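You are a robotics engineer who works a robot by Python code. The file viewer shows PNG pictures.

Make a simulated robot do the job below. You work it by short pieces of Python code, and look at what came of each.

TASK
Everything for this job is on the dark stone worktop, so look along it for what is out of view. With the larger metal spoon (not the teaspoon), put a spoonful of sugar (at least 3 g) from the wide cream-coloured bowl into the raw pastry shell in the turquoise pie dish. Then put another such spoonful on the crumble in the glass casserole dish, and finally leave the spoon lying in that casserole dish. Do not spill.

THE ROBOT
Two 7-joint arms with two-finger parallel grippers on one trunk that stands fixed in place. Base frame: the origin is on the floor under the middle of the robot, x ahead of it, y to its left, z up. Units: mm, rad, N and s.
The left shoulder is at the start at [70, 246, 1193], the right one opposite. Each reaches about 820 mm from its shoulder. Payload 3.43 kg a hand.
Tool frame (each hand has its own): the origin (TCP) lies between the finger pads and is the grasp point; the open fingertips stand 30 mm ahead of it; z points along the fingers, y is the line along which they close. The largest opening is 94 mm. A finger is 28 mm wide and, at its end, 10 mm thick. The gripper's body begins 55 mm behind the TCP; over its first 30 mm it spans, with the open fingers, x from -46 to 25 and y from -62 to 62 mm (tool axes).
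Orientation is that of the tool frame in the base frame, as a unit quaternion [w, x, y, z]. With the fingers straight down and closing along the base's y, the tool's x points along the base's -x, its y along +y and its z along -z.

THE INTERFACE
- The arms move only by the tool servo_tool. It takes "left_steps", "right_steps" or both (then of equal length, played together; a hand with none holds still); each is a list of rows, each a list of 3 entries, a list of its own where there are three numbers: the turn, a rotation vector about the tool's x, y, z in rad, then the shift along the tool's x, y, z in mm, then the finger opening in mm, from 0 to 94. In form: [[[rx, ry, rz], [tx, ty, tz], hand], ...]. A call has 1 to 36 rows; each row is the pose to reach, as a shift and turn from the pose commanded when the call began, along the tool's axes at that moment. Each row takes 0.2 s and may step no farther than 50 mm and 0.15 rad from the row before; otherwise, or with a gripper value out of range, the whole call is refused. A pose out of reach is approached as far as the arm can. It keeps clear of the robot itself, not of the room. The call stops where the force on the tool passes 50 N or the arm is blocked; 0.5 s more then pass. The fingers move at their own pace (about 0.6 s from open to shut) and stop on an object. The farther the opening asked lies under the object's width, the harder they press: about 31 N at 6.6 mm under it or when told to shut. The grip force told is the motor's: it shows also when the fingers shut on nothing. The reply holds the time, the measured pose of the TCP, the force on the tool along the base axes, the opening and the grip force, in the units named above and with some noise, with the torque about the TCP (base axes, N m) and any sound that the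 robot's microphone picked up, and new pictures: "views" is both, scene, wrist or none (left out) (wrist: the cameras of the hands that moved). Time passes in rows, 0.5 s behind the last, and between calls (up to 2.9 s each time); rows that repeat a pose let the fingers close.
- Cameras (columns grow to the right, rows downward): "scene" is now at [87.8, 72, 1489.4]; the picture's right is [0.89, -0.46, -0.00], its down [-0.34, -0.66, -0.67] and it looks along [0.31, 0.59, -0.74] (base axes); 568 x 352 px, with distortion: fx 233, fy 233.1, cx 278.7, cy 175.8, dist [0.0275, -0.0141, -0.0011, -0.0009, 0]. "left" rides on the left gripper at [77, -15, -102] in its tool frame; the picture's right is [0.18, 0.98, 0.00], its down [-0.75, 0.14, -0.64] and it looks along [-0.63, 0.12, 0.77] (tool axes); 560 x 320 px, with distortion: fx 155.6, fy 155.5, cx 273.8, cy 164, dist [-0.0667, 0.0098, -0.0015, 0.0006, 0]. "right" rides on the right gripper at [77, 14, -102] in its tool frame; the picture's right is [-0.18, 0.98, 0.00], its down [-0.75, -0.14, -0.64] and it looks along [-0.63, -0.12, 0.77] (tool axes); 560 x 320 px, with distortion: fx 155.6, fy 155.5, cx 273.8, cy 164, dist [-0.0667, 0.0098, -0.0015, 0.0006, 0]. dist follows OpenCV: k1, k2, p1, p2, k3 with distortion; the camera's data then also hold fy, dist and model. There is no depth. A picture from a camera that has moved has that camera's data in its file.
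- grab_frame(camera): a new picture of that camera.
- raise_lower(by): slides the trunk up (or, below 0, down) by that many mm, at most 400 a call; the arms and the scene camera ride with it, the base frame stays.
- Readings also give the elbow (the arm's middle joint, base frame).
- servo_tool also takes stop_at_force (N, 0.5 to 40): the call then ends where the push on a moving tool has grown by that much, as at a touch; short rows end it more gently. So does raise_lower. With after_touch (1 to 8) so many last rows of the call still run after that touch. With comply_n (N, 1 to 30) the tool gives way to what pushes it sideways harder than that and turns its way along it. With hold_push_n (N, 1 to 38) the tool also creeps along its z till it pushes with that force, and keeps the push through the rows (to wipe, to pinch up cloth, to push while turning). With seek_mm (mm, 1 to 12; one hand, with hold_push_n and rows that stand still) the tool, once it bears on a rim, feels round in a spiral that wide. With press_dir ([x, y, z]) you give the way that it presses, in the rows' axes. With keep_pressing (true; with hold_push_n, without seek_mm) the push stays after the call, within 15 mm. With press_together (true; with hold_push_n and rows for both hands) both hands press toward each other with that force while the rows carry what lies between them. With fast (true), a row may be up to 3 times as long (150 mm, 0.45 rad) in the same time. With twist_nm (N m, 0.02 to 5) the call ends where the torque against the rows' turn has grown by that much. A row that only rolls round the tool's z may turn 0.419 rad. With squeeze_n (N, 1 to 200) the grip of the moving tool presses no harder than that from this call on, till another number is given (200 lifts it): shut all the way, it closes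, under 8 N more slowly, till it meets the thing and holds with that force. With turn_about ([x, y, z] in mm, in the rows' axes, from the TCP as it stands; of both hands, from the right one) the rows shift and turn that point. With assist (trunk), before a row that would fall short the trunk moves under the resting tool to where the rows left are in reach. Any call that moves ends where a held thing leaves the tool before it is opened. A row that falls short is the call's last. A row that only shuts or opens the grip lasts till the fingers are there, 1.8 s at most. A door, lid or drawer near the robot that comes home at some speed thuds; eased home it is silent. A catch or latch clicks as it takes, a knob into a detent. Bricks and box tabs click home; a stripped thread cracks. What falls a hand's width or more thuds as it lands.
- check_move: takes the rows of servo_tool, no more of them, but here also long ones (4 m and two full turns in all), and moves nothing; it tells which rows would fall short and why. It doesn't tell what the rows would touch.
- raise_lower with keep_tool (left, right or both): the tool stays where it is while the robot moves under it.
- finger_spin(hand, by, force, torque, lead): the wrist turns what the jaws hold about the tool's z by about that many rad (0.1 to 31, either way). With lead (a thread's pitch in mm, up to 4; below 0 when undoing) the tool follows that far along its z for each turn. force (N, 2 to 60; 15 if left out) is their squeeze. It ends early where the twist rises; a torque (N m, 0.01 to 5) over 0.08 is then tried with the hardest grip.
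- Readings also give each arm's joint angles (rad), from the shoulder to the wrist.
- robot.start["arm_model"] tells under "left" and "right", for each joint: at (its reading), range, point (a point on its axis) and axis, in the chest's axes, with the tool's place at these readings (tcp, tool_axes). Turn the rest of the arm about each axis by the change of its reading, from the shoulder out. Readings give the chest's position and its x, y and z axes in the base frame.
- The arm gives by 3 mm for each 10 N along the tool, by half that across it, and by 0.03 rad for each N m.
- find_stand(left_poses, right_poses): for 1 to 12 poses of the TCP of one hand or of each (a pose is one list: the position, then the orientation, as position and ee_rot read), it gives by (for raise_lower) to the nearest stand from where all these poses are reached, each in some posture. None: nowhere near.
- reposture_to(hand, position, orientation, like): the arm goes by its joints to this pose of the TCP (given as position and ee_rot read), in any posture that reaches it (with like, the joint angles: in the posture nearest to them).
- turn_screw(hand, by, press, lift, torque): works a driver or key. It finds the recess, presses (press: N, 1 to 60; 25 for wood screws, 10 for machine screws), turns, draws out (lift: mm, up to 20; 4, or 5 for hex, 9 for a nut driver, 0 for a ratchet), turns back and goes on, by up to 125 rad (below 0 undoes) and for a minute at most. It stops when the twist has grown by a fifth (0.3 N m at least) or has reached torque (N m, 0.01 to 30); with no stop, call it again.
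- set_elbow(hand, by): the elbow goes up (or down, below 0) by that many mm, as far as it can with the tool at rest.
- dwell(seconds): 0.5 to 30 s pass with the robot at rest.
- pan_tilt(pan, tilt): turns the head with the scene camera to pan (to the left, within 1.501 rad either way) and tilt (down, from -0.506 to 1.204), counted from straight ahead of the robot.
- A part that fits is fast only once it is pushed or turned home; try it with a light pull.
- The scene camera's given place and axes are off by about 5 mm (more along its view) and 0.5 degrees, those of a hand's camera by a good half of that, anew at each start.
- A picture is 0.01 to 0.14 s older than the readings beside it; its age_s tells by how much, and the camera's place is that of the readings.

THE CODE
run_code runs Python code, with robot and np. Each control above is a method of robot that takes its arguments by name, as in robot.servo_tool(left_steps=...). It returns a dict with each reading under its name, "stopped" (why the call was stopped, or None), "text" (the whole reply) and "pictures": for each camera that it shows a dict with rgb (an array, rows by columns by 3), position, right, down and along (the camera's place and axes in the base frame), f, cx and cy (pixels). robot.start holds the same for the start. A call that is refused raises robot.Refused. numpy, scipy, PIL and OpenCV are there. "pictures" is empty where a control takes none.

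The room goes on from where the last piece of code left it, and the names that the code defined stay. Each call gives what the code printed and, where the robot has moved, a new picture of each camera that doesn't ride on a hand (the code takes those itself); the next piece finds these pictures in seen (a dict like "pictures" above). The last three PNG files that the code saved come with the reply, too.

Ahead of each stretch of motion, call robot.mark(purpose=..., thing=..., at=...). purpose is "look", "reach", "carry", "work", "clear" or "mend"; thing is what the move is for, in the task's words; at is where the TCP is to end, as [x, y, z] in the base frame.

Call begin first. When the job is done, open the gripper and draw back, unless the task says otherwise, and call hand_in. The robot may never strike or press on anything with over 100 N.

Request:
begin()

```text
The code runs in /workdir/runs/start0.
time_s: 0.0
left_position: [407.0, 425.0, 1100.6]
left_ee_rot: [0.0, 0.0, 1.0, 0.0]
left_wrist_force: [-0.1, -0.1, 0.7]
left_ft_torque: [0.04, 0.01, 0.03]
left_gripper_width: 93.8
left_finger_force: 0.1
left_joint angles: [2.826, -0.087, -0.593, 1.986, 0.606, -1.119, -0.426]
left_elbow: [184.0, 239.8, 1461.8]
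right_position: [357.8, 24.7, 1221.1]
right_ee_rot: [0.0, 0.0, 1.0, -0.001]
right_wrist_force: [-0.1, -0.2, 0.3]
right_ft_torque: [0.02, -0.01, -0.03]
right_gripper_width: 94.2
right_finger_force: 0.0
right_joint angles: [2.365, 0.29, 1.428, 1.731, 1.724, 1.899, -2.37]
right_elbow: [274.7, -301.4, 1395.5]
trunk travel left (down, up): [-773.0, 67.0]
chest position: [0.7, -1.0, 1192.5]
chest axes: [[1.0, 0.0004, -0.0001], [-0.0004, 1.0, -0.0001], [0.0001, 0.0001, 1.0]]
head pan, tilt: [1.089, 0.84]
at 0 s; pictures: scene
```

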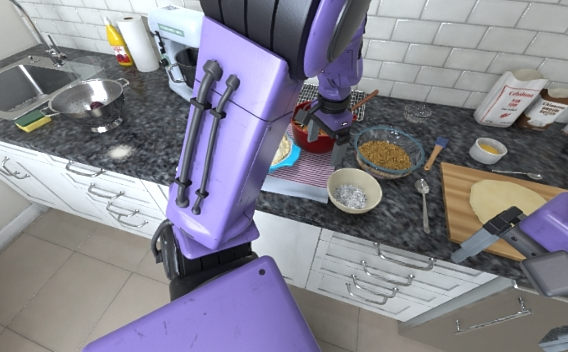

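```python
from PIL import Image
import cv2, json
print({k:v for k,v in robot.start.items() if k not in('pictures','text')})
def save(p,name,s=3):
    im=Image.fromarray(p['rgb']); im=im.resize((im.width*s,im.height*s),Image.LANCZOS); im.save(name)
P={}
for c in ['scene','left','right']:
    r=robot.grab_frame(camera=c)
    p=r['pictures'][c]; P[c]=p
    print(c,{k:v for k,v in p.items() if k!='rgb'})
    save(p,c+'.png')
```

```text
{'stopped': None, 'time_s': 0.0, 'left_position': [407.0, 425.0, 1100.6], 'left_ee_rot': [0.0, 0.0, 1.0, 0.0], 'left_wrist_force': [-0.1, -0.1, 0.7], 'left_ft_torque': [0.04, 0.01, 0.03], 'left_gripper_width': 93.8, 'left_finger_force': 0.1, 'left_joint angles': [2.826, -0.087, -0.593, 1.986, 0.606, -1.119, -0.426], 'left_elbow': [184.0, 239.8, 1461.8], 'right_position': [357.8, 24.7, 1221.1], 'right_ee_rot': [0.0, 0.0, 1.0, -0.001], 'right_wrist_force': [-0.1, -0.2, 0.3], 'right_ft_torque': [0.02, -0.01, -0.03], 'right_gripper_width': 94.2, 'right_finger_force': 0.0, 'right_joint angles': [2.365, 0.29, 1.428, 1.731, 1.724, 1.899, -2.37], 'right_elbow': [274.7, -301.4, 1395.5], 'trunk travel left (down, up)': [-773.0, 67.0], 'chest position': [0.7, -1.0, 1192.5], 'chest axes': [[1.0, 0.0004, -0.0001], [-0.0004, 1.0, -0.0001], [0.0001, 0.0001, 1.0]], 'head pan, tilt': [1.089, 0.84], 'arm_model': {'left': {'at': [2.82499, -0.08727, -0.59359, 1.98688, 0.6058, -1.11945, -0.42673], 'range': [[-1.15192, 2.96706], [-0.40143, 2.56563], [-2.56563, 2.56563], [0.03491, 2.51327], [-2.86234, 2.86234], [-2.86234, 2.86234], [-3.00197, 3.00197]], 'point': [[69.9, 177.0, 0.1], [69.9, 246.2, 0.1], [96.8, 238.6, 82.3], [183.4, 237.4, 267.9], [266.7, 300.0, 229.4], [405.2, 424.0, 98.3], [405.3, 424.0, 43.3]], 'axis': [[0.0, -1.0, -0.0001], [-0.9503, 0.0, 0.3112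], [-0.31, 0.0873, -0.9467], [-0.509, 0.8258, 0.2428], [-0.6091, -0.5449, 0.5762], [0.3575, -0.7887, 0.5002], [-0.0012, -0.0005, 1.0]], 'slides': [False, False, False, False, False, False, False], 'tcp': [405.4, 424.1, -91.7], 'tool_axes': [[-1.0, 0.0003, -0.0012], [0.0003, 1.0, 0.0005], [0.0012, 0.0005, -1.0]]}, 'right': {'at': [2.3644, 0.28955, 1.42768, 1.73067, 1.72439, 1.89822, -2.37033], 'range': [[-1.15192, 2.96706], [-0.40143, 2.56563], [-2.56563, 2.56563], [0.03491, 2.51327], [-2.86234, 2.86234], [-2.86234, 2.86234], [-3.00197, 3.00197]], 'point': [[69.9, -177.2, 0.1], [69.9, -246.4, 0.1], [128.2, -271.2, 59.4], [273.3, -301.0, 200.9], [314.6, -199.8, 220.5], [357.6, 23.6, 218.5], [357.6, 23.6, 163.5]], 'axis': [[0.0, -1.0, -0.0001], [0.713, 0.0001, -0.7012], [0.672, -0.2856, 0.6832], [-0.6771, 0.1366, 0.7231], [0.189, 0.9819, -0.0085], [-0.6037, 0.6213, -0.4995], [-0.0004, 0.0006, -1.0]], 'slides': [False, False, False, False, False, False, False], 'tcp': [357.6, 23.7, 28.5], 'tool_axes': [[-1.0, 0.0001, 0.0004], [0.0001, 1.0, 0.0006], [-0.0004, 0.0006, -1.0]]}}}
scene {'position': array([  87.8,   72. , 1489.4]), 'right': array([ 8.862e-01, -4.633e-01, -1.000e-04]), 'down': array([-0.3449, -0.6597, -0.6677]), 'along': array([ 0.3093,  0.5917, -0.7444]), 'f': 233.0, 'cx': 278.7, 'cy': 175.8, 'fy': 233.1, 'dist': array([ 0.0275, -0.0141, -0.0011, -0.0009,  0.    ]), 'model': 'radial', 'age_s': 0.025}
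left {'position': array([ 327.5,  410.7, 1202.2]), 'right': array([-0.1846,  0.9828,  0.0012]), 'down': array([0.7524, 0.1406, 0.6436]), 'along': array([ 0.6323,  0.1196, -0.7654]), 'f': 155.6, 'cx': 273.8, 'cy': 164.0, 'fy': 155.5, 'dist': array([-0.0667,  0.0098, -0.0015,  0.0006,  0.    ]), 'model': 'radial', 'age_s': 0.027}
right {'position': array([ 282.3,   38.3, 1321.8]), 'right': array([ 1.829e-01,  9.832e-01, -1.000e-04]), 'down': array([ 0.7552, -0.1405,  0.6402]), 'along': array([ 0.6294, -0.1172, -0.7683]), 'f': 155.6, 'cx': 273.8, 'cy': 164.0, 'fy': 155.5, 'dist': array([-0.0667,  0.0098, -0.0015,  0.0006,  0.    ]), 'model': 'radial', 'age_s': 0.042}
at 0 s; pictures: scene.png, left.png, right.png
```

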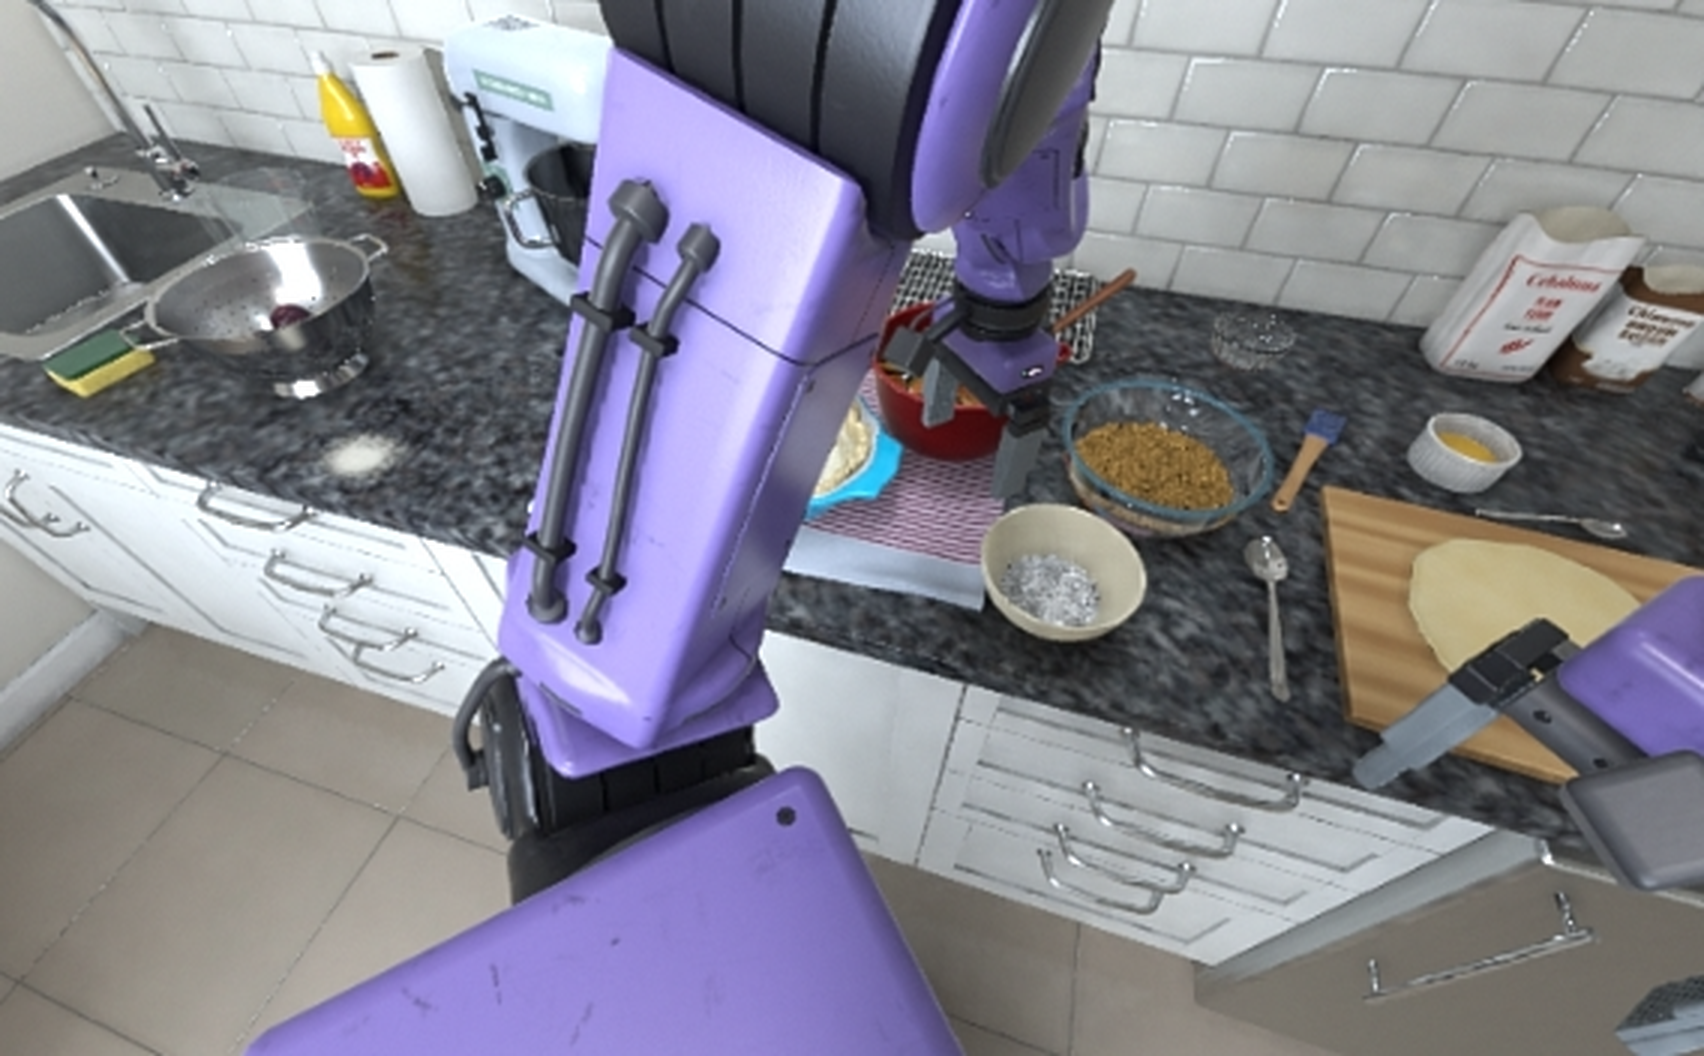

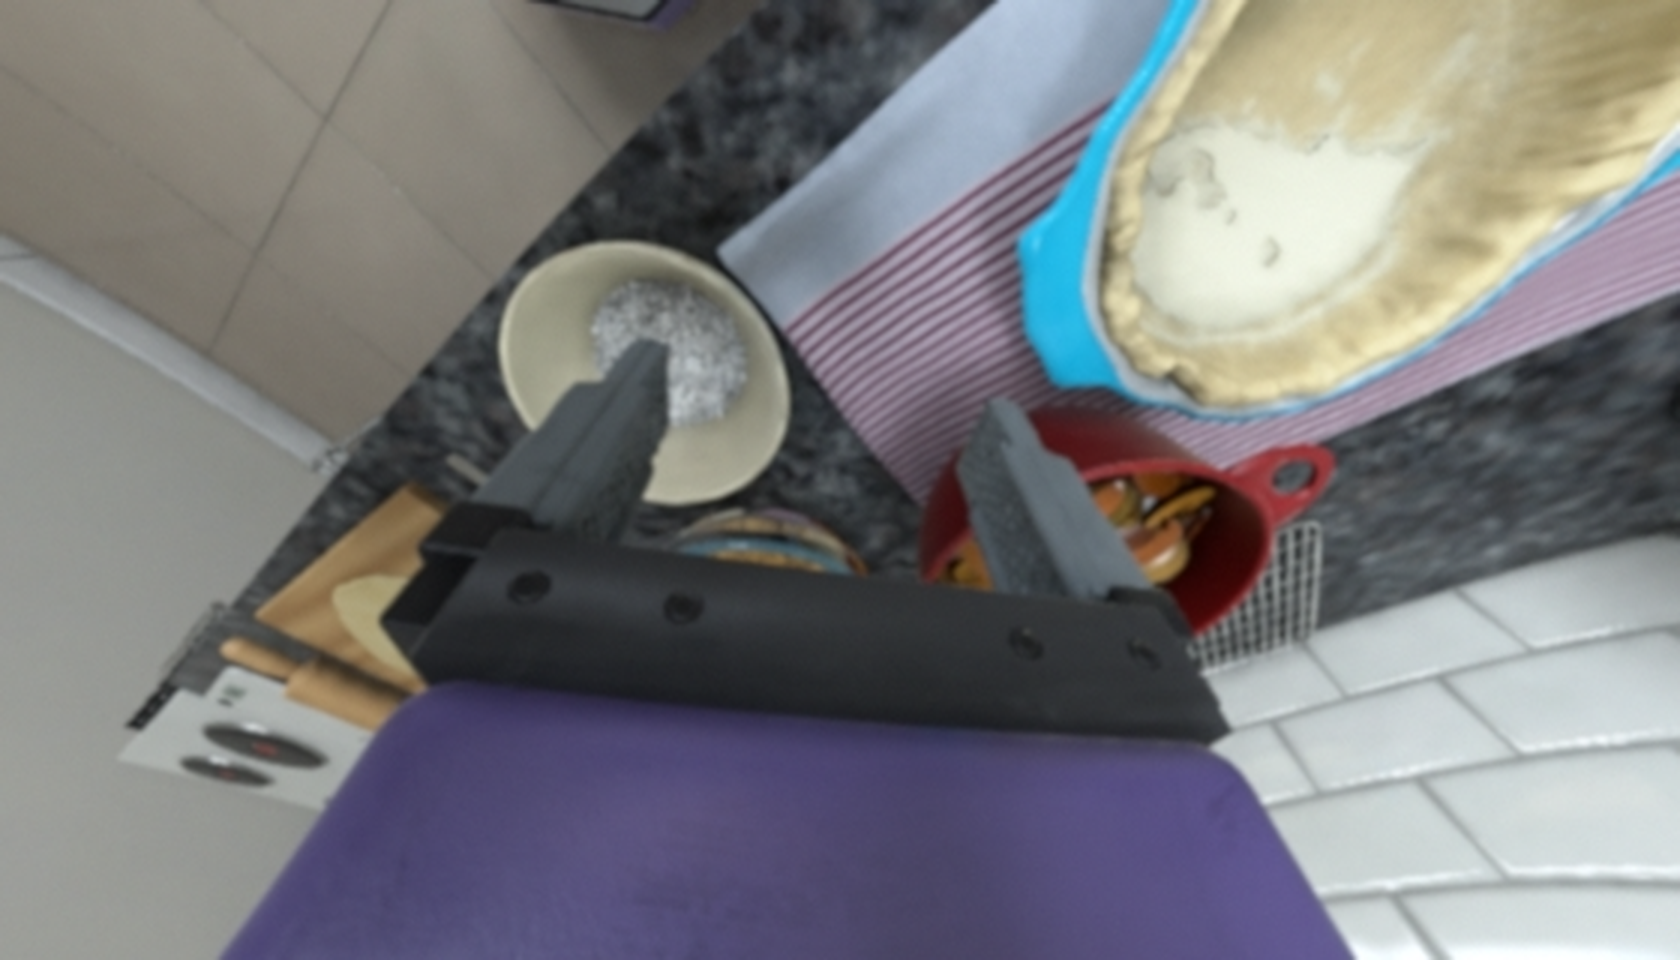

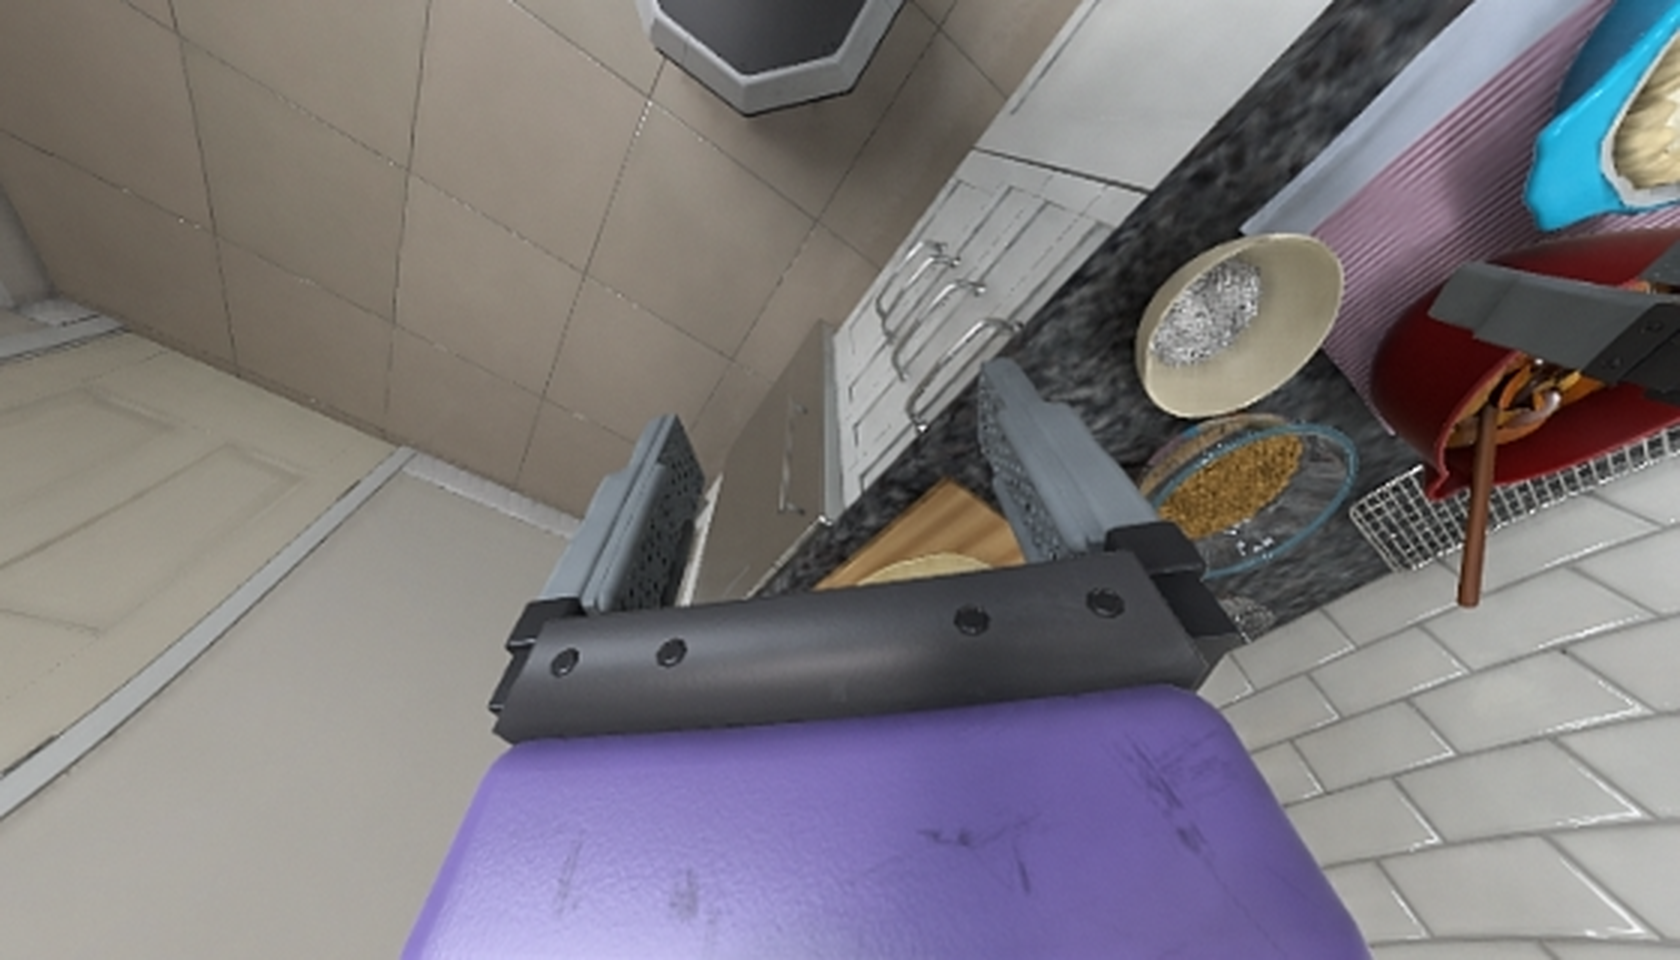

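```python
from scipy.spatial.transform import Rotation as Rot
from scipy.optimize import least_squares
def Kd(p): return np.array([[p['f'],0,p['cx']],[0,p.get('fy',p['f']),p['cy']],[0,0,1]]),np.array(p['dist'],float)
def Rc(p):
    M=np.array([p['right'],p['down'],p['along']],float).T
    u,_,v=np.linalg.svd(M); return u@v
def ray(p,uv):
    K,d=Kd(p)
    n=cv2.undistortPointsIter(np.array(uv,float).reshape(-1,1,2),K,d,None,None,(3,100,1e-9)).reshape(-1,2)
    v=np.c_[n,np.ones(len(n))]@Rc(p).T
    v/=np.linalg.norm(v,axis=1)[:,None]
    return v[0] if np.ndim(uv)==1 else v
def proj(p,X):
    K,d=Kd(p); X1=np.atleast_2d(np.array(X,float))
    c=(X1-p['position'])@Rc(p)
    x=c[:,0]/c[:,2];y=c[:,1]/c[:,2];r2=x*x+y*y
    k=1+d[0]*r2+d[1]*r2*r2
    xd=x*k+2*d[2]*x*y+d[3]*(r2+2*x*x); yd=y*k+d[2]*(r2+2*y*y)+2*d[3]*x*y
    o=np.c_[K[0,0]*xd+K[0,2],K[1,1]*yd+K[1,2]]
    o[(c[:,2]<=0)|(r2>(4 if p['f']>200 else 9))]=-1e4
    return o[0] if np.ndim(X)==1 else o
def onz(p,uv,z):
    v=ray(p,uv); o=np.array(p['position'])
    return o+v*((z-o[2])/v[...,2])[...,None]
def tri(obs):
    A=np.zeros((3,3));b=np.zeros(3)
    for p,uv in obs:
        v=ray(p,uv);M=np.eye(3)-np.outer(v,v);A+=M;b+=M@p['position']
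    X=np.linalg.solve(A,b)
    return X.round(1),[np.round(proj(p,X)-uv,1) for p,uv in obs]
def s3(u,v,s=3): return np.array([(u+.5)/s-.5,(v+.5)/s-.5])
S,L,R=P['scene'],P['left'],P['right']
print(tri([(S,s3(982,607)),(L,s3(719,252)),(R,s3(1242,231))]))
print(tri([(S,s3(1348,716)),(L,s3(410,484)),(R,s3(946,479))]))
print('woodspoon tip',tri([(S,s3(1133,274)),(R,s3(1467,603))]))
def ortho(p,z,x0,x1,y0,y1,res=1.0):
    # up=+x, left=+y
    xs=np.arange(x1,x0,-res);ys=np.arange(y1,y0,-res)
    XX,YY=np.meshgrid(xs,ys,indexing='ij')
    uv=proj(p,np.c_[XX.ravel(),YY.ravel(),np.full(XX.size,z)]).reshape(*XX.shape,2).astype(np.float32)
    im=cv2.remap(p['rgb'],uv[...,0],uv[...,1],cv2.INTER_CUBIC)
    return im
def grid(im,x0,x1,y0,y1,res,step=50):
    im=im.copy()
    for x in range(int(np.ceil(x0/step)*step),int(x1),step):
        r=int((x1-x)/res); im[r,::4]=(0,255,0); cv2.putText(im,str(x),(2,r-2),0,0.4,(255,255,0),1)
    for y in range(int(np.ceil(y0/step)*step),int(y1),step):
        c=int((y1-y)/res); 
        if c<im.shape[1]: im[::4,c]=(0,255,0); cv2.putText(im,str(y),(c+2,12),0,0.4,(255,255,0),1)
    return im
def crop(p,u0,v0,u1,v1,name,s=8,pts=None):
    im=cv2.resize(p['rgb'][v0:v1,u0:u1],None,fx=s,fy=s,interpolation=cv2.INTER_CUBIC)
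    if pts is not None:
        for q in proj(p,np.atleast_2d(pts)):
            cv2.circle(im,(int(round((q[0]-u0+.5)*s-.5)),int(round((q[1]-v0+.5)*s-.5))),2,(255,0,0),-1)
    for u in range((u0//10+1)*10,u1,10):
        x=int((u-u0+.5)*s); cv2.line(im,(x,0),(x,8),(0,255,0),1); cv2.putText(im,str(u),(x-12,20),0,0.4,(0,255,0),1)
    for v in range((v0//10+1)*10,v1,10):
        y=int((v-v0+.5)*s); cv2.line(im,(0,y),(8,y),(0,255,0),1); cv2.putText(im,str(v),(10,y+4),0,0.4,(0,255,0),1)
    Image.fromarray(im).save(name)
crop(S,310,110,460,245,'a.png',8)
crop(R,365,65,475,205,'b.png',8)
crop(L,150,65,300,200,'c.png',8)
```

```text
(array([404.5, 364.6, 913.9]), [array([0.1, 1.1]), array([-0.1,  2.7]), array([ 1.6, -1.4])])
(array([618.7, 117.9, 917.4]), [array([0.8, 1.6]), array([0.1, 0.7]), array([ 1. , -0.2])])
woodspoon tip (array([ 725.4,  576.1, 1087.5]), [array([-0.8,  0.8]), array([0.2, 1.2])])
at 0 s; pictures: a.png, b.png, c.png
```

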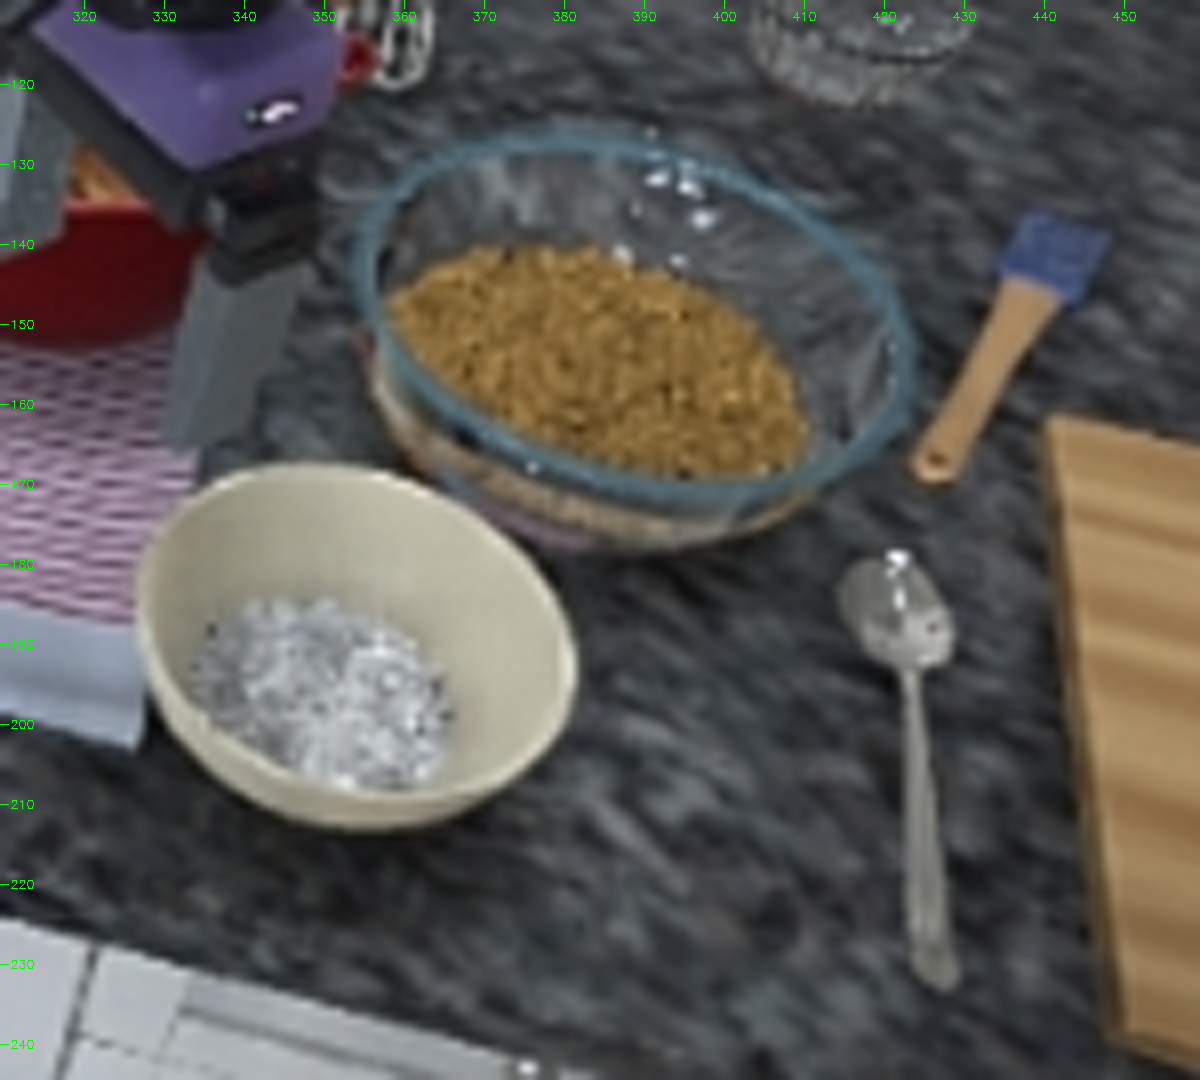

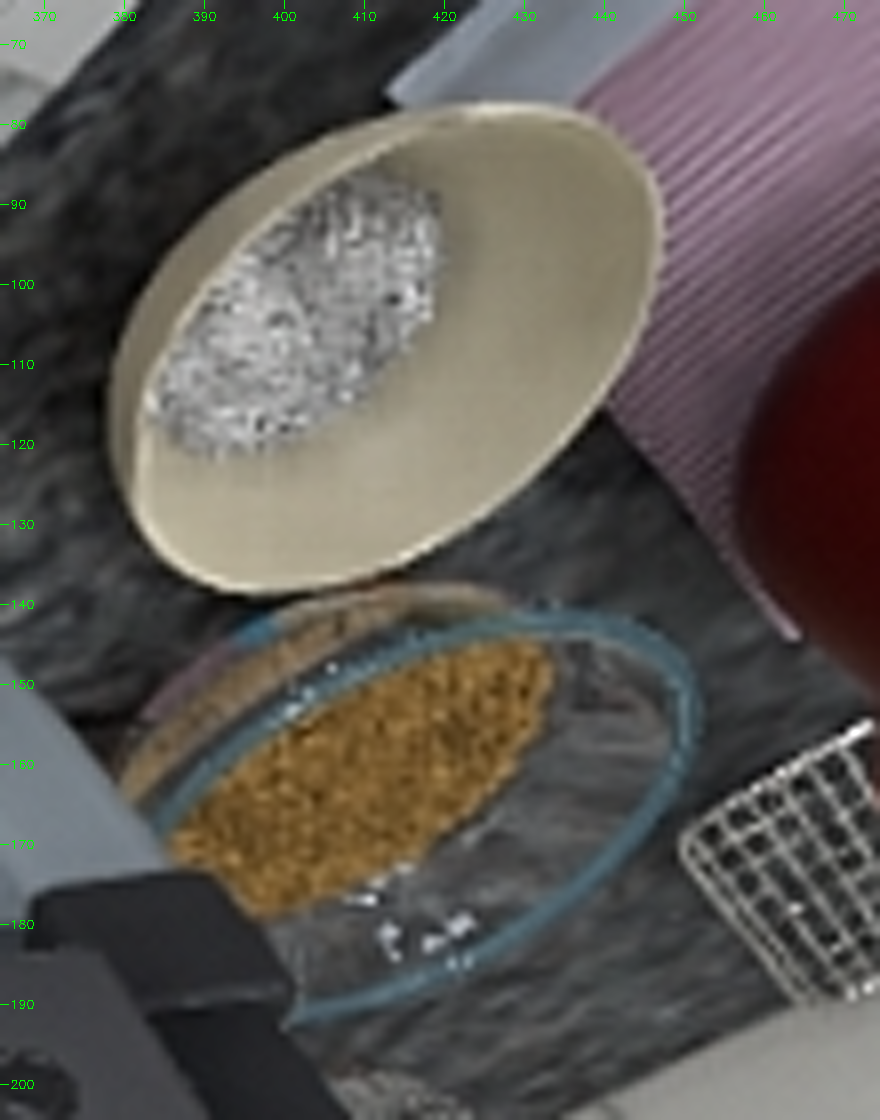

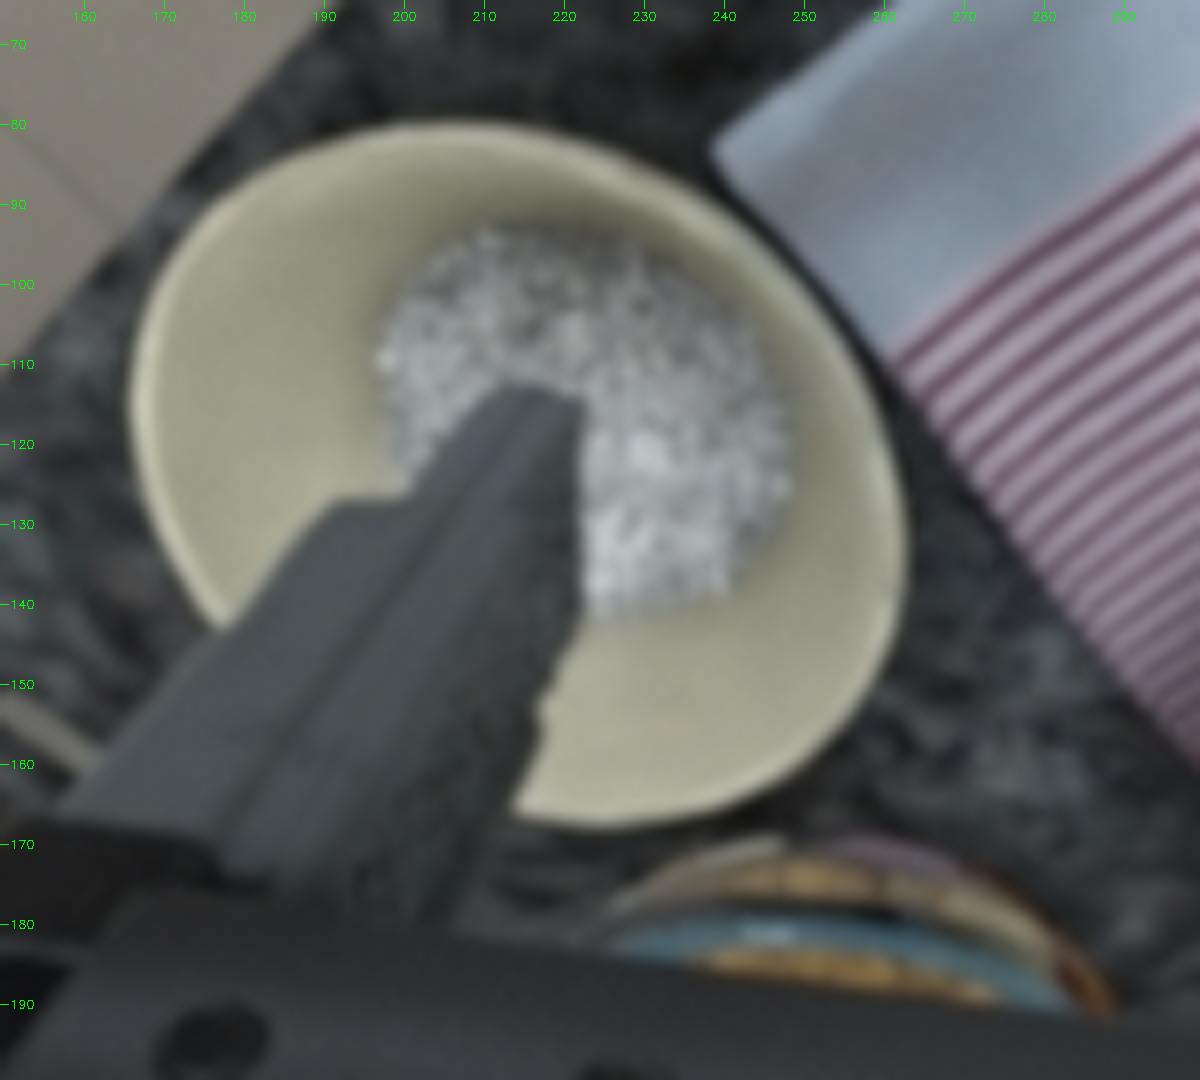

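```python
def cp(pts,u0,v0,s=8): return np.array([[(a+.5)/s-.5+u0,(b+.5)/s-.5+v0] for a,b in pts])
rimS=cp([(137,600),(160,535),(220,485),(320,462),(420,485),(510,545),(565,615),(577,670),(555,735),(480,790),(380,802),(290,780),(205,725),(155,660)],310,110)
rimR=cp([(500,102),(590,115),(645,170),(663,250),(640,350),(570,450),(470,530),(360,578),(250,595),(170,565),(132,490),(145,390),(205,280),(300,185),(400,130)],365,65)
rimL=cp([(130,400),(155,275),(230,185),(340,133),(460,120),(600,150),(740,220),(850,340),(905,500),(895,640),(830,745),(720,812),(600,828),(520,815),(210,625),(150,510)],150,65)
def fitcirc(obs,x0):
    def f(x):
        o=[]
        for p,uv in obs:
            X=onz(p,uv,x[2]); o+=list(np.linalg.norm(X[:,:2]-x[:2],axis=1)-x[3])
        return o
    s=least_squares(f,x0); return s.x.round(1),np.std(s.fun).round(2)
print('rim',fitcirc([(S,rimS),(R,rimR),(L,rimL)],[450,330,980,75]))
print('rim',fitcirc([(S,rimS),(L,rimL)],[450,330,980,75]))
print('rim',fitcirc([(R,rimR),(L,rimL)],[450,330,980,75]))
sugS=cp([(192,670),(210,620),(260,600),(330,598),(400,630),(440,675),(452,720),(435,775)],310,110)
sugR=cp([(360,172),(420,185),(442,230),(435,310),(370,395),(300,440),(230,458),(170,440)],365,65)
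sugL=cp([(378,360),(410,285),(490,230),(580,230),(660,260),(750,330),(785,420),(788,495),(730,585),(620,612),(395,470)],150,65)
print('sugar',fitcirc([(S,sugS),(R,sugR),(L,sugL)],[450,330,940,50]))
casS=cp([(362,280),(385,205),(460,155),(570,138),(690,165),(800,220),(880,290),(908,360),(890,425),(820,475),(720,495),(610,480),(500,435),(410,370)],310,110)
casR=cp([(165,830),(240,750),(340,680),(450,635),(560,618),(650,640),(690,710),(670,800),(590,890),(480,965),(380,1000),(300,1015)],365,65)
casL=cp([(620,945),(700,928),(780,925),(880,930),(980,960),(1055,1000)],150,65)
def fitell(obs,x0):
    def f(x):
        o=[]
        for p,uv in obs:
            X=onz(p,uv,x[2])[:,:2]-x[:2]; c,s=np.cos(x[5]),np.sin(x[5])
            a=X@[c,s];b=X@[-s,c]
            o+=list((np.sqrt((a/x[3])**2+(b/x[4])**2)-1)*(x[3]+x[4])/2)
        return o
    s=least_squares(f,x0); return s.x.round(2),np.std(s.fun).round(2)
print('cass',fitell([(S,casS),(R,casR),(L,casL)],[600,380,980,110,90,0]))
print('cass',fitell([(S,casS),(R,casR)],[600,380,980,110,90,0]))
cruS=cp([(388,305),(440,265),(510,247),(600,250),(690,280),(760,330),(800,390),(808,440)],310,110)
cruR=cp([(545,650),(555,700),(520,780),(450,840),(370,885),(270,918)],365,65)
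for z in (920,930,940,950):
    print(z,onz(S,cruS,z)[:,:2].round().tolist(),onz(R,cruR,z)[:,:2].round().tolist())
box=(150,950,-50,800)
for n,p in (('a',S),('b',L),('c',R)):
    Image.fromarray(grid(ortho(p,910,*box,res=0.8),*box,0.8)).save(n+'.png')
```

```text
rim (array([466.3, 340.1, 977.3,  76.1]), np.float64(2.91))
rim (array([462.5, 341. , 982.3,  75.7]), np.float64(2.09))
rim (array([466.5, 339.5, 975.6,  76.9]), np.float64(2.73))
sugar (array([466.1, 340.6, 930.8,  48.3]), np.float64(2.92))
cass (array([6.8477e+02, 4.2853e+02, 9.6815e+02, 1.1082e+02, 1.0656e+02,
       7.6000e-01]), np.float64(3.29))
cass (array([696.04, 436.7 , 959.14, 111.85, 109.91,   1.09]), np.float64(2.71))
920 [[647.0, 512.0], [687.0, 523.0], [725.0, 518.0], [760.0, 496.0], [781.0, 461.0], [783.0, 421.0], [768.0, 385.0], [746.0, 362.0]] [[631.0, 500.0], [660.0, 517.0], [705.0, 521.0], [738.0, 504.0], [761.0, 475.0], [775.0, 433.0]]
930 [[637.0, 505.0], [676.0, 515.0], [713.0, 510.0], [748.0, 489.0], [769.0, 454.0], [770.0, 415.0], [756.0, 380.0], [735.0, 356.0]] [[623.0, 488.0], [650.0, 505.0], [694.0, 509.0], [726.0, 492.0], [749.0, 465.0], [763.0, 423.0]]
940 [[627.0, 497.0], [666.0, 507.0], [702.0, 502.0], [737.0, 481.0], [757.0, 447.0], [758.0, 409.0], [744.0, 374.0], [723.0, 351.0]] [[614.0, 477.0], [641.0, 493.0], [684.0, 497.0], [715.0, 480.0], [737.0, 454.0], [750.0, 413.0]]
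950 [[617.0, 489.0], [655.0, 499.0], [691.0, 494.0], [725.0, 474.0], [744.0, 440.0], [746.0, 403.0], [732.0, 369.0], [712.0, 346.0]] [[605.0, 465.0], [632.0, 481.0], [673.0, 485.0], [704.0, 469.0], [725.0, 443.0], [738.0, 403.0]]
Traceback (most recent call last):
  File "code3", line 40, in <module>
    Image.fromarray(grid(ortho(p,910,*box,res=0.8),*box,0.8)).save(n+'.png')
                    ~~~~^^^^^^^^^^^^^^^^^^^^^^^^^^^^^^^^^^^^
  File "code2", line 47, in grid
    r=int((x1-x)/res); im[r,::4]=(0,255,0); cv2.putText(im,str(x),(2,r-2),0,0.4,(255,255,0),1)
                       ~~^^^^^^^
IndexError: index 1000 is out of bounds for axis 0 with size 1000
at 0 s; pictures: none, as the robot has not moved
```

```python
def grid(im,x0,x1,y0,y1,res,step=50):
    im=im.copy()
    for x in range(int(np.ceil(x0/step)*step),int(x1),step):
        r=int((x1-x)/res)
        if r<im.shape[0]: im[r,::4]=(0,255,0); cv2.putText(im,str(x),(2,r-2),0,0.4,(255,255,0),1)
    for y in range(int(np.ceil(y0/step)*step),int(y1),step):
        c=int((y1-y)/res); 
        if c<im.shape[1]: im[::4,c]=(0,255,0); cv2.putText(im,str(y),(c+2,12),0,0.4,(255,255,0),1)
    return im
box=(150,950,-50,850)
for n,p,z in (('a',S,910),('b',L,950),('c',R,950)):
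    Image.fromarray(grid(ortho(p,z,*box,res=0.8),*box,0.8)).save(n+'.png')
```

```text
at 0 s; pictures: a.png, b.png, c.png
```

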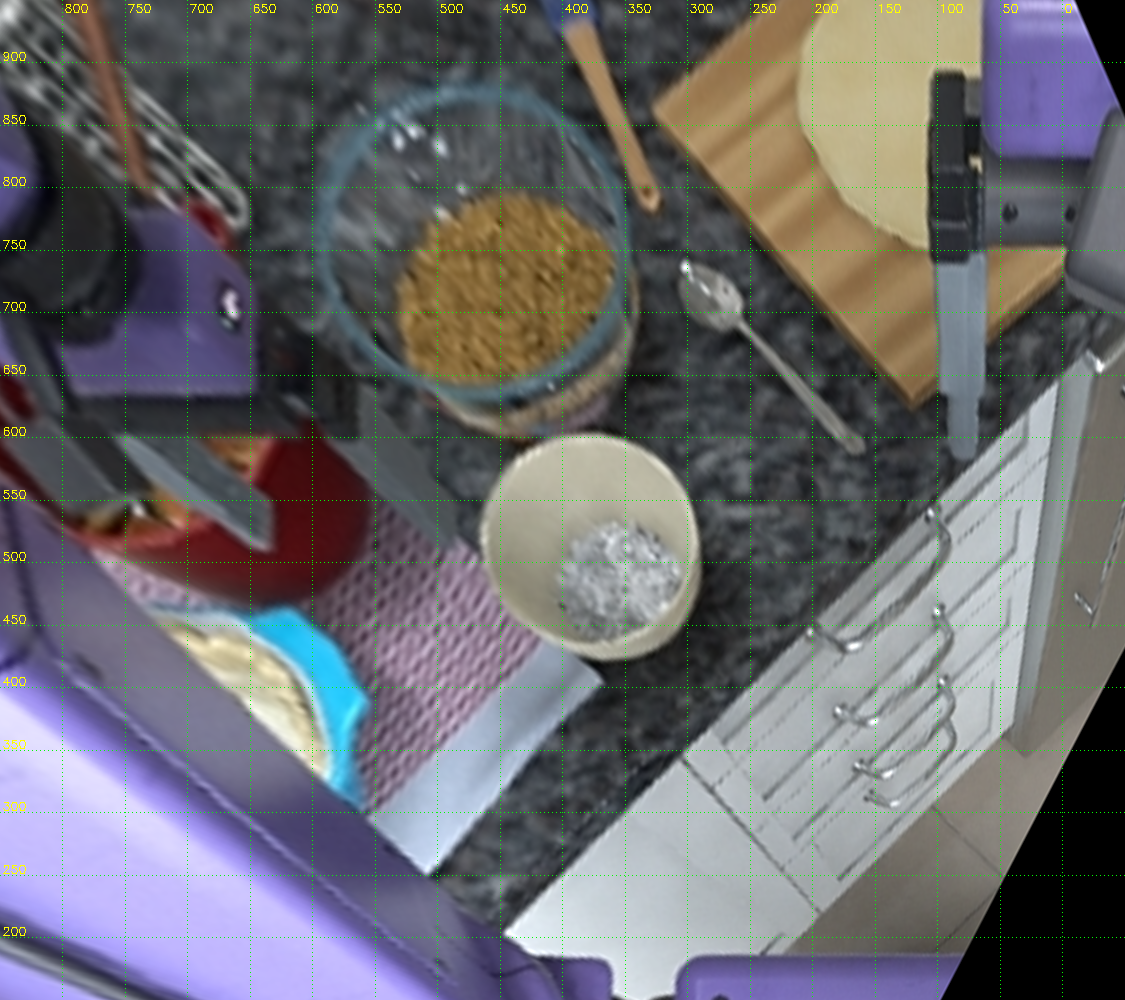

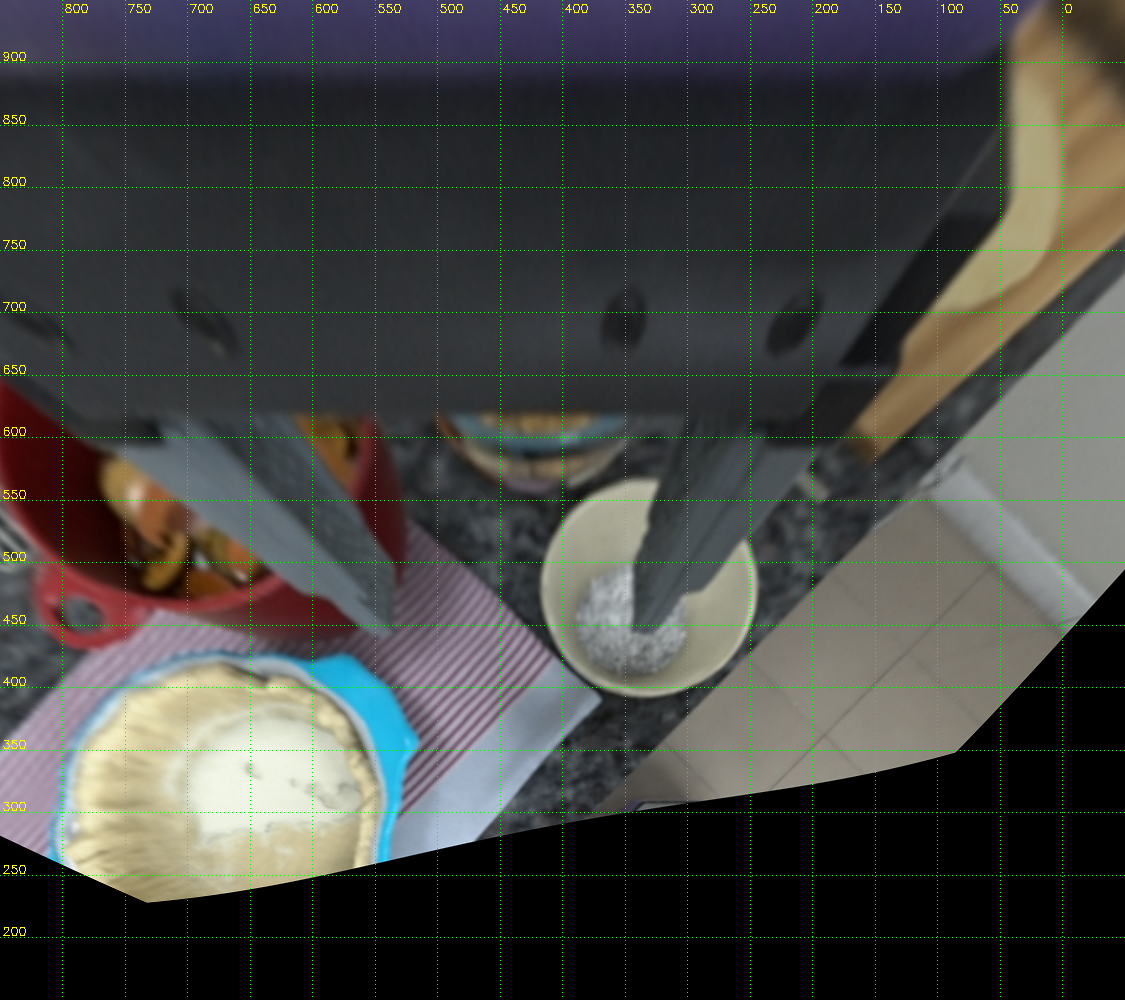

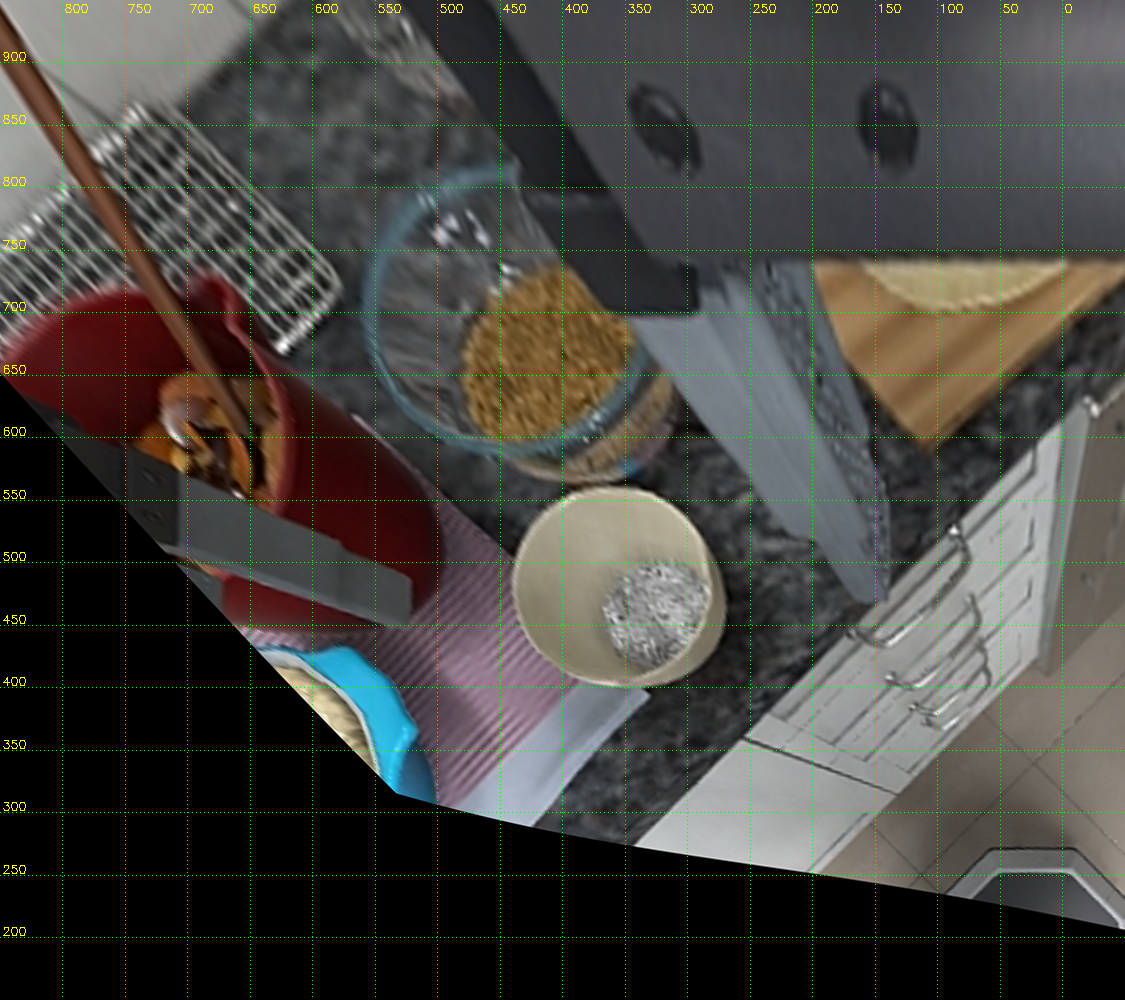

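```python
print('teaspoon',onz(S,np.array([s3(1478,513),s3(1627,532)]),910).round())
def q2R(q): return Rot.from_quat([q[1],q[2],q[3],q[0]]).as_matrix()
def R2q(M):
    q=Rot.from_matrix(M).as_quat(); return [q[3],q[0],q[1],q[2]]
def Rz(a): return Rot.from_euler('z',a,degrees=True).as_matrix()
def Ry(a): return Rot.from_euler('y',a,degrees=True).as_matrix()
def Rx(a): return Rot.from_euler('x',a,degrees=True).as_matrix()
D0=np.diag([1.,-1,-1])
def toolR(head,tilt): # tool x heading; fingers lean forward by tilt
    return Rz(head)@Ry(-tilt)@D0
cmd={'left':[np.array(robot.start['left_position']),q2R(robot.start['left_ee_rot']),94.],
     'right':[np.array(robot.start['right_position']),q2R(robot.start['right_ee_rot']),94.]}
def rows(poses,hand='left',base=None):
    p0,R0,_=base or cmd[hand]
    return [[Rot.from_matrix(R0.T@M).as_rotvec().tolist(),(R0.T@(np.array(p)-p0)).tolist(),float(w)] for p,M,w in poses]
def steps(poses,hand='left'):
    a=[cmd[hand]]+list(poses)
    return [(round(float(np.linalg.norm(np.array(a[i+1][0])-a[i][0])),1),round(float(Rot.from_matrix(a[i][1].T@a[i+1][1]).magnitude()),3)) for i in range(len(a)-1)]
def show(r,hand='left'):
    print({k:v for k,v in r.items() if (k.startswith(hand) or k in('stopped','time_s','chest position') or 'sound' in k)})
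def go(poses,hand='left',**kw):
    r=robot.servo_tool(**{hand+'_steps':rows(poses,hand)},**kw)
    if r['stopped'] is None: cmd[hand]=[np.array(poses[-1][0],float),poses[-1][1],poses[-1][2]]
    else: cmd[hand]=[np.array(r[hand+'_position']),q2R(r[hand+'_ee_rot']),poses[-1][2]]
    show(r,hand)
    print('err',(np.array(r[hand+'_position'])-poses[-1][0]).round(1),np.degrees(Rot.from_matrix(q2R(r[hand+'_ee_rot'])@poses[-1][1].T).as_rotvec()).round(2))
    return r
AM=robot.start['arm_model']
def fk(q,hand='left',chest=np.array([0.7,-1,1192.5])):
    m=AM[hand];M=np.eye(3);t=np.zeros(3);pts=[]
    for i in range(7):
        a=np.array(m['axis'][i]);a/=np.linalg.norm(a);pt=np.array(m['point'][i])
        pts.append(M@pt+t+chest)
        Q=Rot.from_rotvec(a*(q[i]-m['at'][i])).as_matrix()
        t=t+M@(pt-Q@pt);M=M@Q
    return M@np.array(m['tcp'])+t+chest,M@np.array(m['tool_axes']).T,np.array(pts)
seq=[([475,345,1090],toolR(135,0),94),([600,200,1030],toolR(45,30),50),([615,187,935],toolR(45,30),40),
     ([590,200,1050],toolR(55,30),40),([440,240,1050],toolR(75,-25),40),([445,260,1020],toolR(75,5),40),([440,240,1040],toolR(75,30),40),
     ([320,560,1030],toolR(95,30),40),([315,600,1070],toolR(95,-30),40),([440,240,1050],toolR(75,-25),40),([600,345,1040],toolR(45,30),40),([630,375,1080],toolR(45,-30),40)]
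print(robot.check_move(left_steps=rows(seq))['text'])
```

```text
teaspoon [[ 976.  219.  910.]
 [1093.  125.  910.]]
left hand would fall short: row 12 (row 12: the arm is stretched; short by 10.0 mm and 0.157 rad; no clear posture reaches the last pose from here; it does with the tool turned by [0.367, -0.367, 0.0] rad about the base axes; with assist the robot looks for a place from which the rows are in reach)
at 0 s; pictures: scene
```

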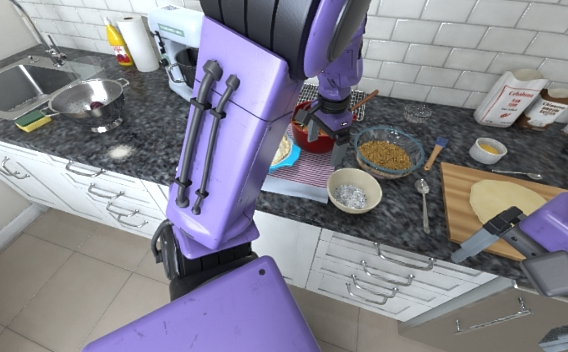

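```python
CL=dict(pos=np.array([77,-15,-102.]),R=q2R(robot.start['left_ee_rot']).T@Rc(L))
CL['pos']=q2R(robot.start['left_ee_rot']).T@(L['position']-robot.start['left_position']);print(CL)
def vcam(p,M):
    c=dict(L);c['position']=np.array(p)+M@CL['pos'];Q=M@CL['R'];c['right'],c['down'],c['along']=Q.T;return c
sp=np.array([[590,160,910],[690,255,920],[738,302,920],[466,340,930],[680,425,935]])
for p,M in [([490,330,1075],toolR(125,0)),([520,320,1060],toolR(135,5)),([540,300,1050],toolR(125,5)),([560,300,1050],toolR(120,0)),([570,280,1040],toolR(110,0)),([590,230,1020],toolR(80,10)),([600,175,980],toolR(45,30)),([615,187,935],toolR(45,35))]:
    print(p,proj(vcam(p,M),sp).round().tolist())
```

```text
{'pos': array([  79.5,  -14.3, -101.6]), 'R': array([[ 0.18459425, -0.75238667, -0.63232845],
       [ 0.98281415,  0.14056654,  0.1196553 ],
       [-0.00114283, -0.64354903,  0.76540404]])}
[490, 330, 1075] [[252.0, 179.0], [309.0, 183.0], [336.0, 183.0], [267.0, 86.0], [381.0, 142.0]]
[520, 320, 1060] [[230.0, 179.0], [291.0, 191.0], [320.0, 194.0], [261.0, 71.0], [370.0, 154.0]]
[540, 300, 1050] [[241.0, 176.0], [308.0, 181.0], [340.0, 181.0], [252.0, 49.0], [392.0, 125.0]]
[560, 300, 1050] [[240.0, 165.0], [309.0, 166.0], [343.0, 164.0], [232.0, 27.0], [396.0, 99.0]]
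[570, 280, 1040] [[251.0, 164.0], [324.0, 154.0], [363.0, 147.0], [215.0, 11.0], [419.0, 57.0]]
[590, 230, 1020] [[271.0, 165.0], [345.0, 108.0], [389.0, 70.0], [152.0, 26.0], [389.0, -119.0]]
[600, 175, 980] [[269.0, 165.0], [291.0, 48.0], [302.0, -14.0], [78.0, 104.0], [173.0, -138.0]]
[615, 187, 935] [[266.0, 194.0], [293.0, 50.0], [305.0, -20.0], [7.0, 116.0], [137.0, -197.0]]
at 0 s; pictures: none, as the robot has not moved
```

```python
from scipy.spatial.transform import Slerp
def ease(n,a=0.25):
    # trapezoid profile
    t=np.linspace(0,1,2001);v=np.minimum(1,np.minimum(t,1-t)/a+0.15);s=np.cumsum(v);s=(s-s[0])/(s[-1]-s[0])
    return np.interp(np.arange(1,n+1)/n,t,s)
def line(p1,M1,w1,n,hand='left',start=None):
    p0,M0,w0=start or cmd[hand];rv=Rot.from_matrix(M1@M0.T).as_rotvec()
    return [(p0+(np.array(p1)-p0)*s,Rot.from_rotvec(rv*s).as_matrix()@M0,w0+(w1-w0)*s) for s in ease(n)]
tgt=[565,300,1055]
print(proj(vcam(tgt,toolR(127,0)),sp).round().tolist())
ps=line(tgt,toolR(127,0),94,9);print(steps(ps))
robot.mark(purpose='reach',thing='larger metal spoon',at=[612,184,935])
r=go(ps,views='both')
L1=r['pictures']['left'];S1=r['pictures']['scene'];R1=robot.grab_frame(camera='right')['pictures']['right']
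save(L1,'a.png');save(S1,'b.png');save(R1,'c.png')
print(q2R(r['left_ee_rot']).T@(L1['position']-r['left_position']))
```

```text
[[231.0, 159.0], [299.0, 166.0], [331.0, 167.0], [239.0, 17.0], [387.0, 110.0]]
[(10.5, 0.047), (22.9, 0.102), (28.0, 0.125), (28.0, 0.125), (28.0, 0.125), (28.0, 0.125), (28.0, 0.125), (22.8, 0.102), (10.4, 0.047)]
{'stopped': None, 'time_s': 2.4, 'left_position': [565.2, 299.9, 1055.8], 'left_ee_rot': [0.0, 0.445, 0.895, -0.001], 'left_wrist_force': [0.2, -0.5, 0.2], 'left_ft_torque': [0.01, 0.04, -0.01], 'left_gripper_width': 93.8, 'left_finger_force': 0.0, 'left_joint angles': [2.473, -0.03, -0.18, 1.491, 0.483, -1.176, -0.813], 'left_elbow': [271.7, 243.2, 1402.8], "left joints allow a turn about the tool's z of": [3.142, -2.094], 'chest position': [0.6, -1.1, 1192.5]}
err [ 0.2 -0.1  0.8] [-0.1   0.05  0.13]
[  79.82124216  -15.94379386 -101.14274436]
at 2 s; pictures: scene, a.png, b.png, c.png
```

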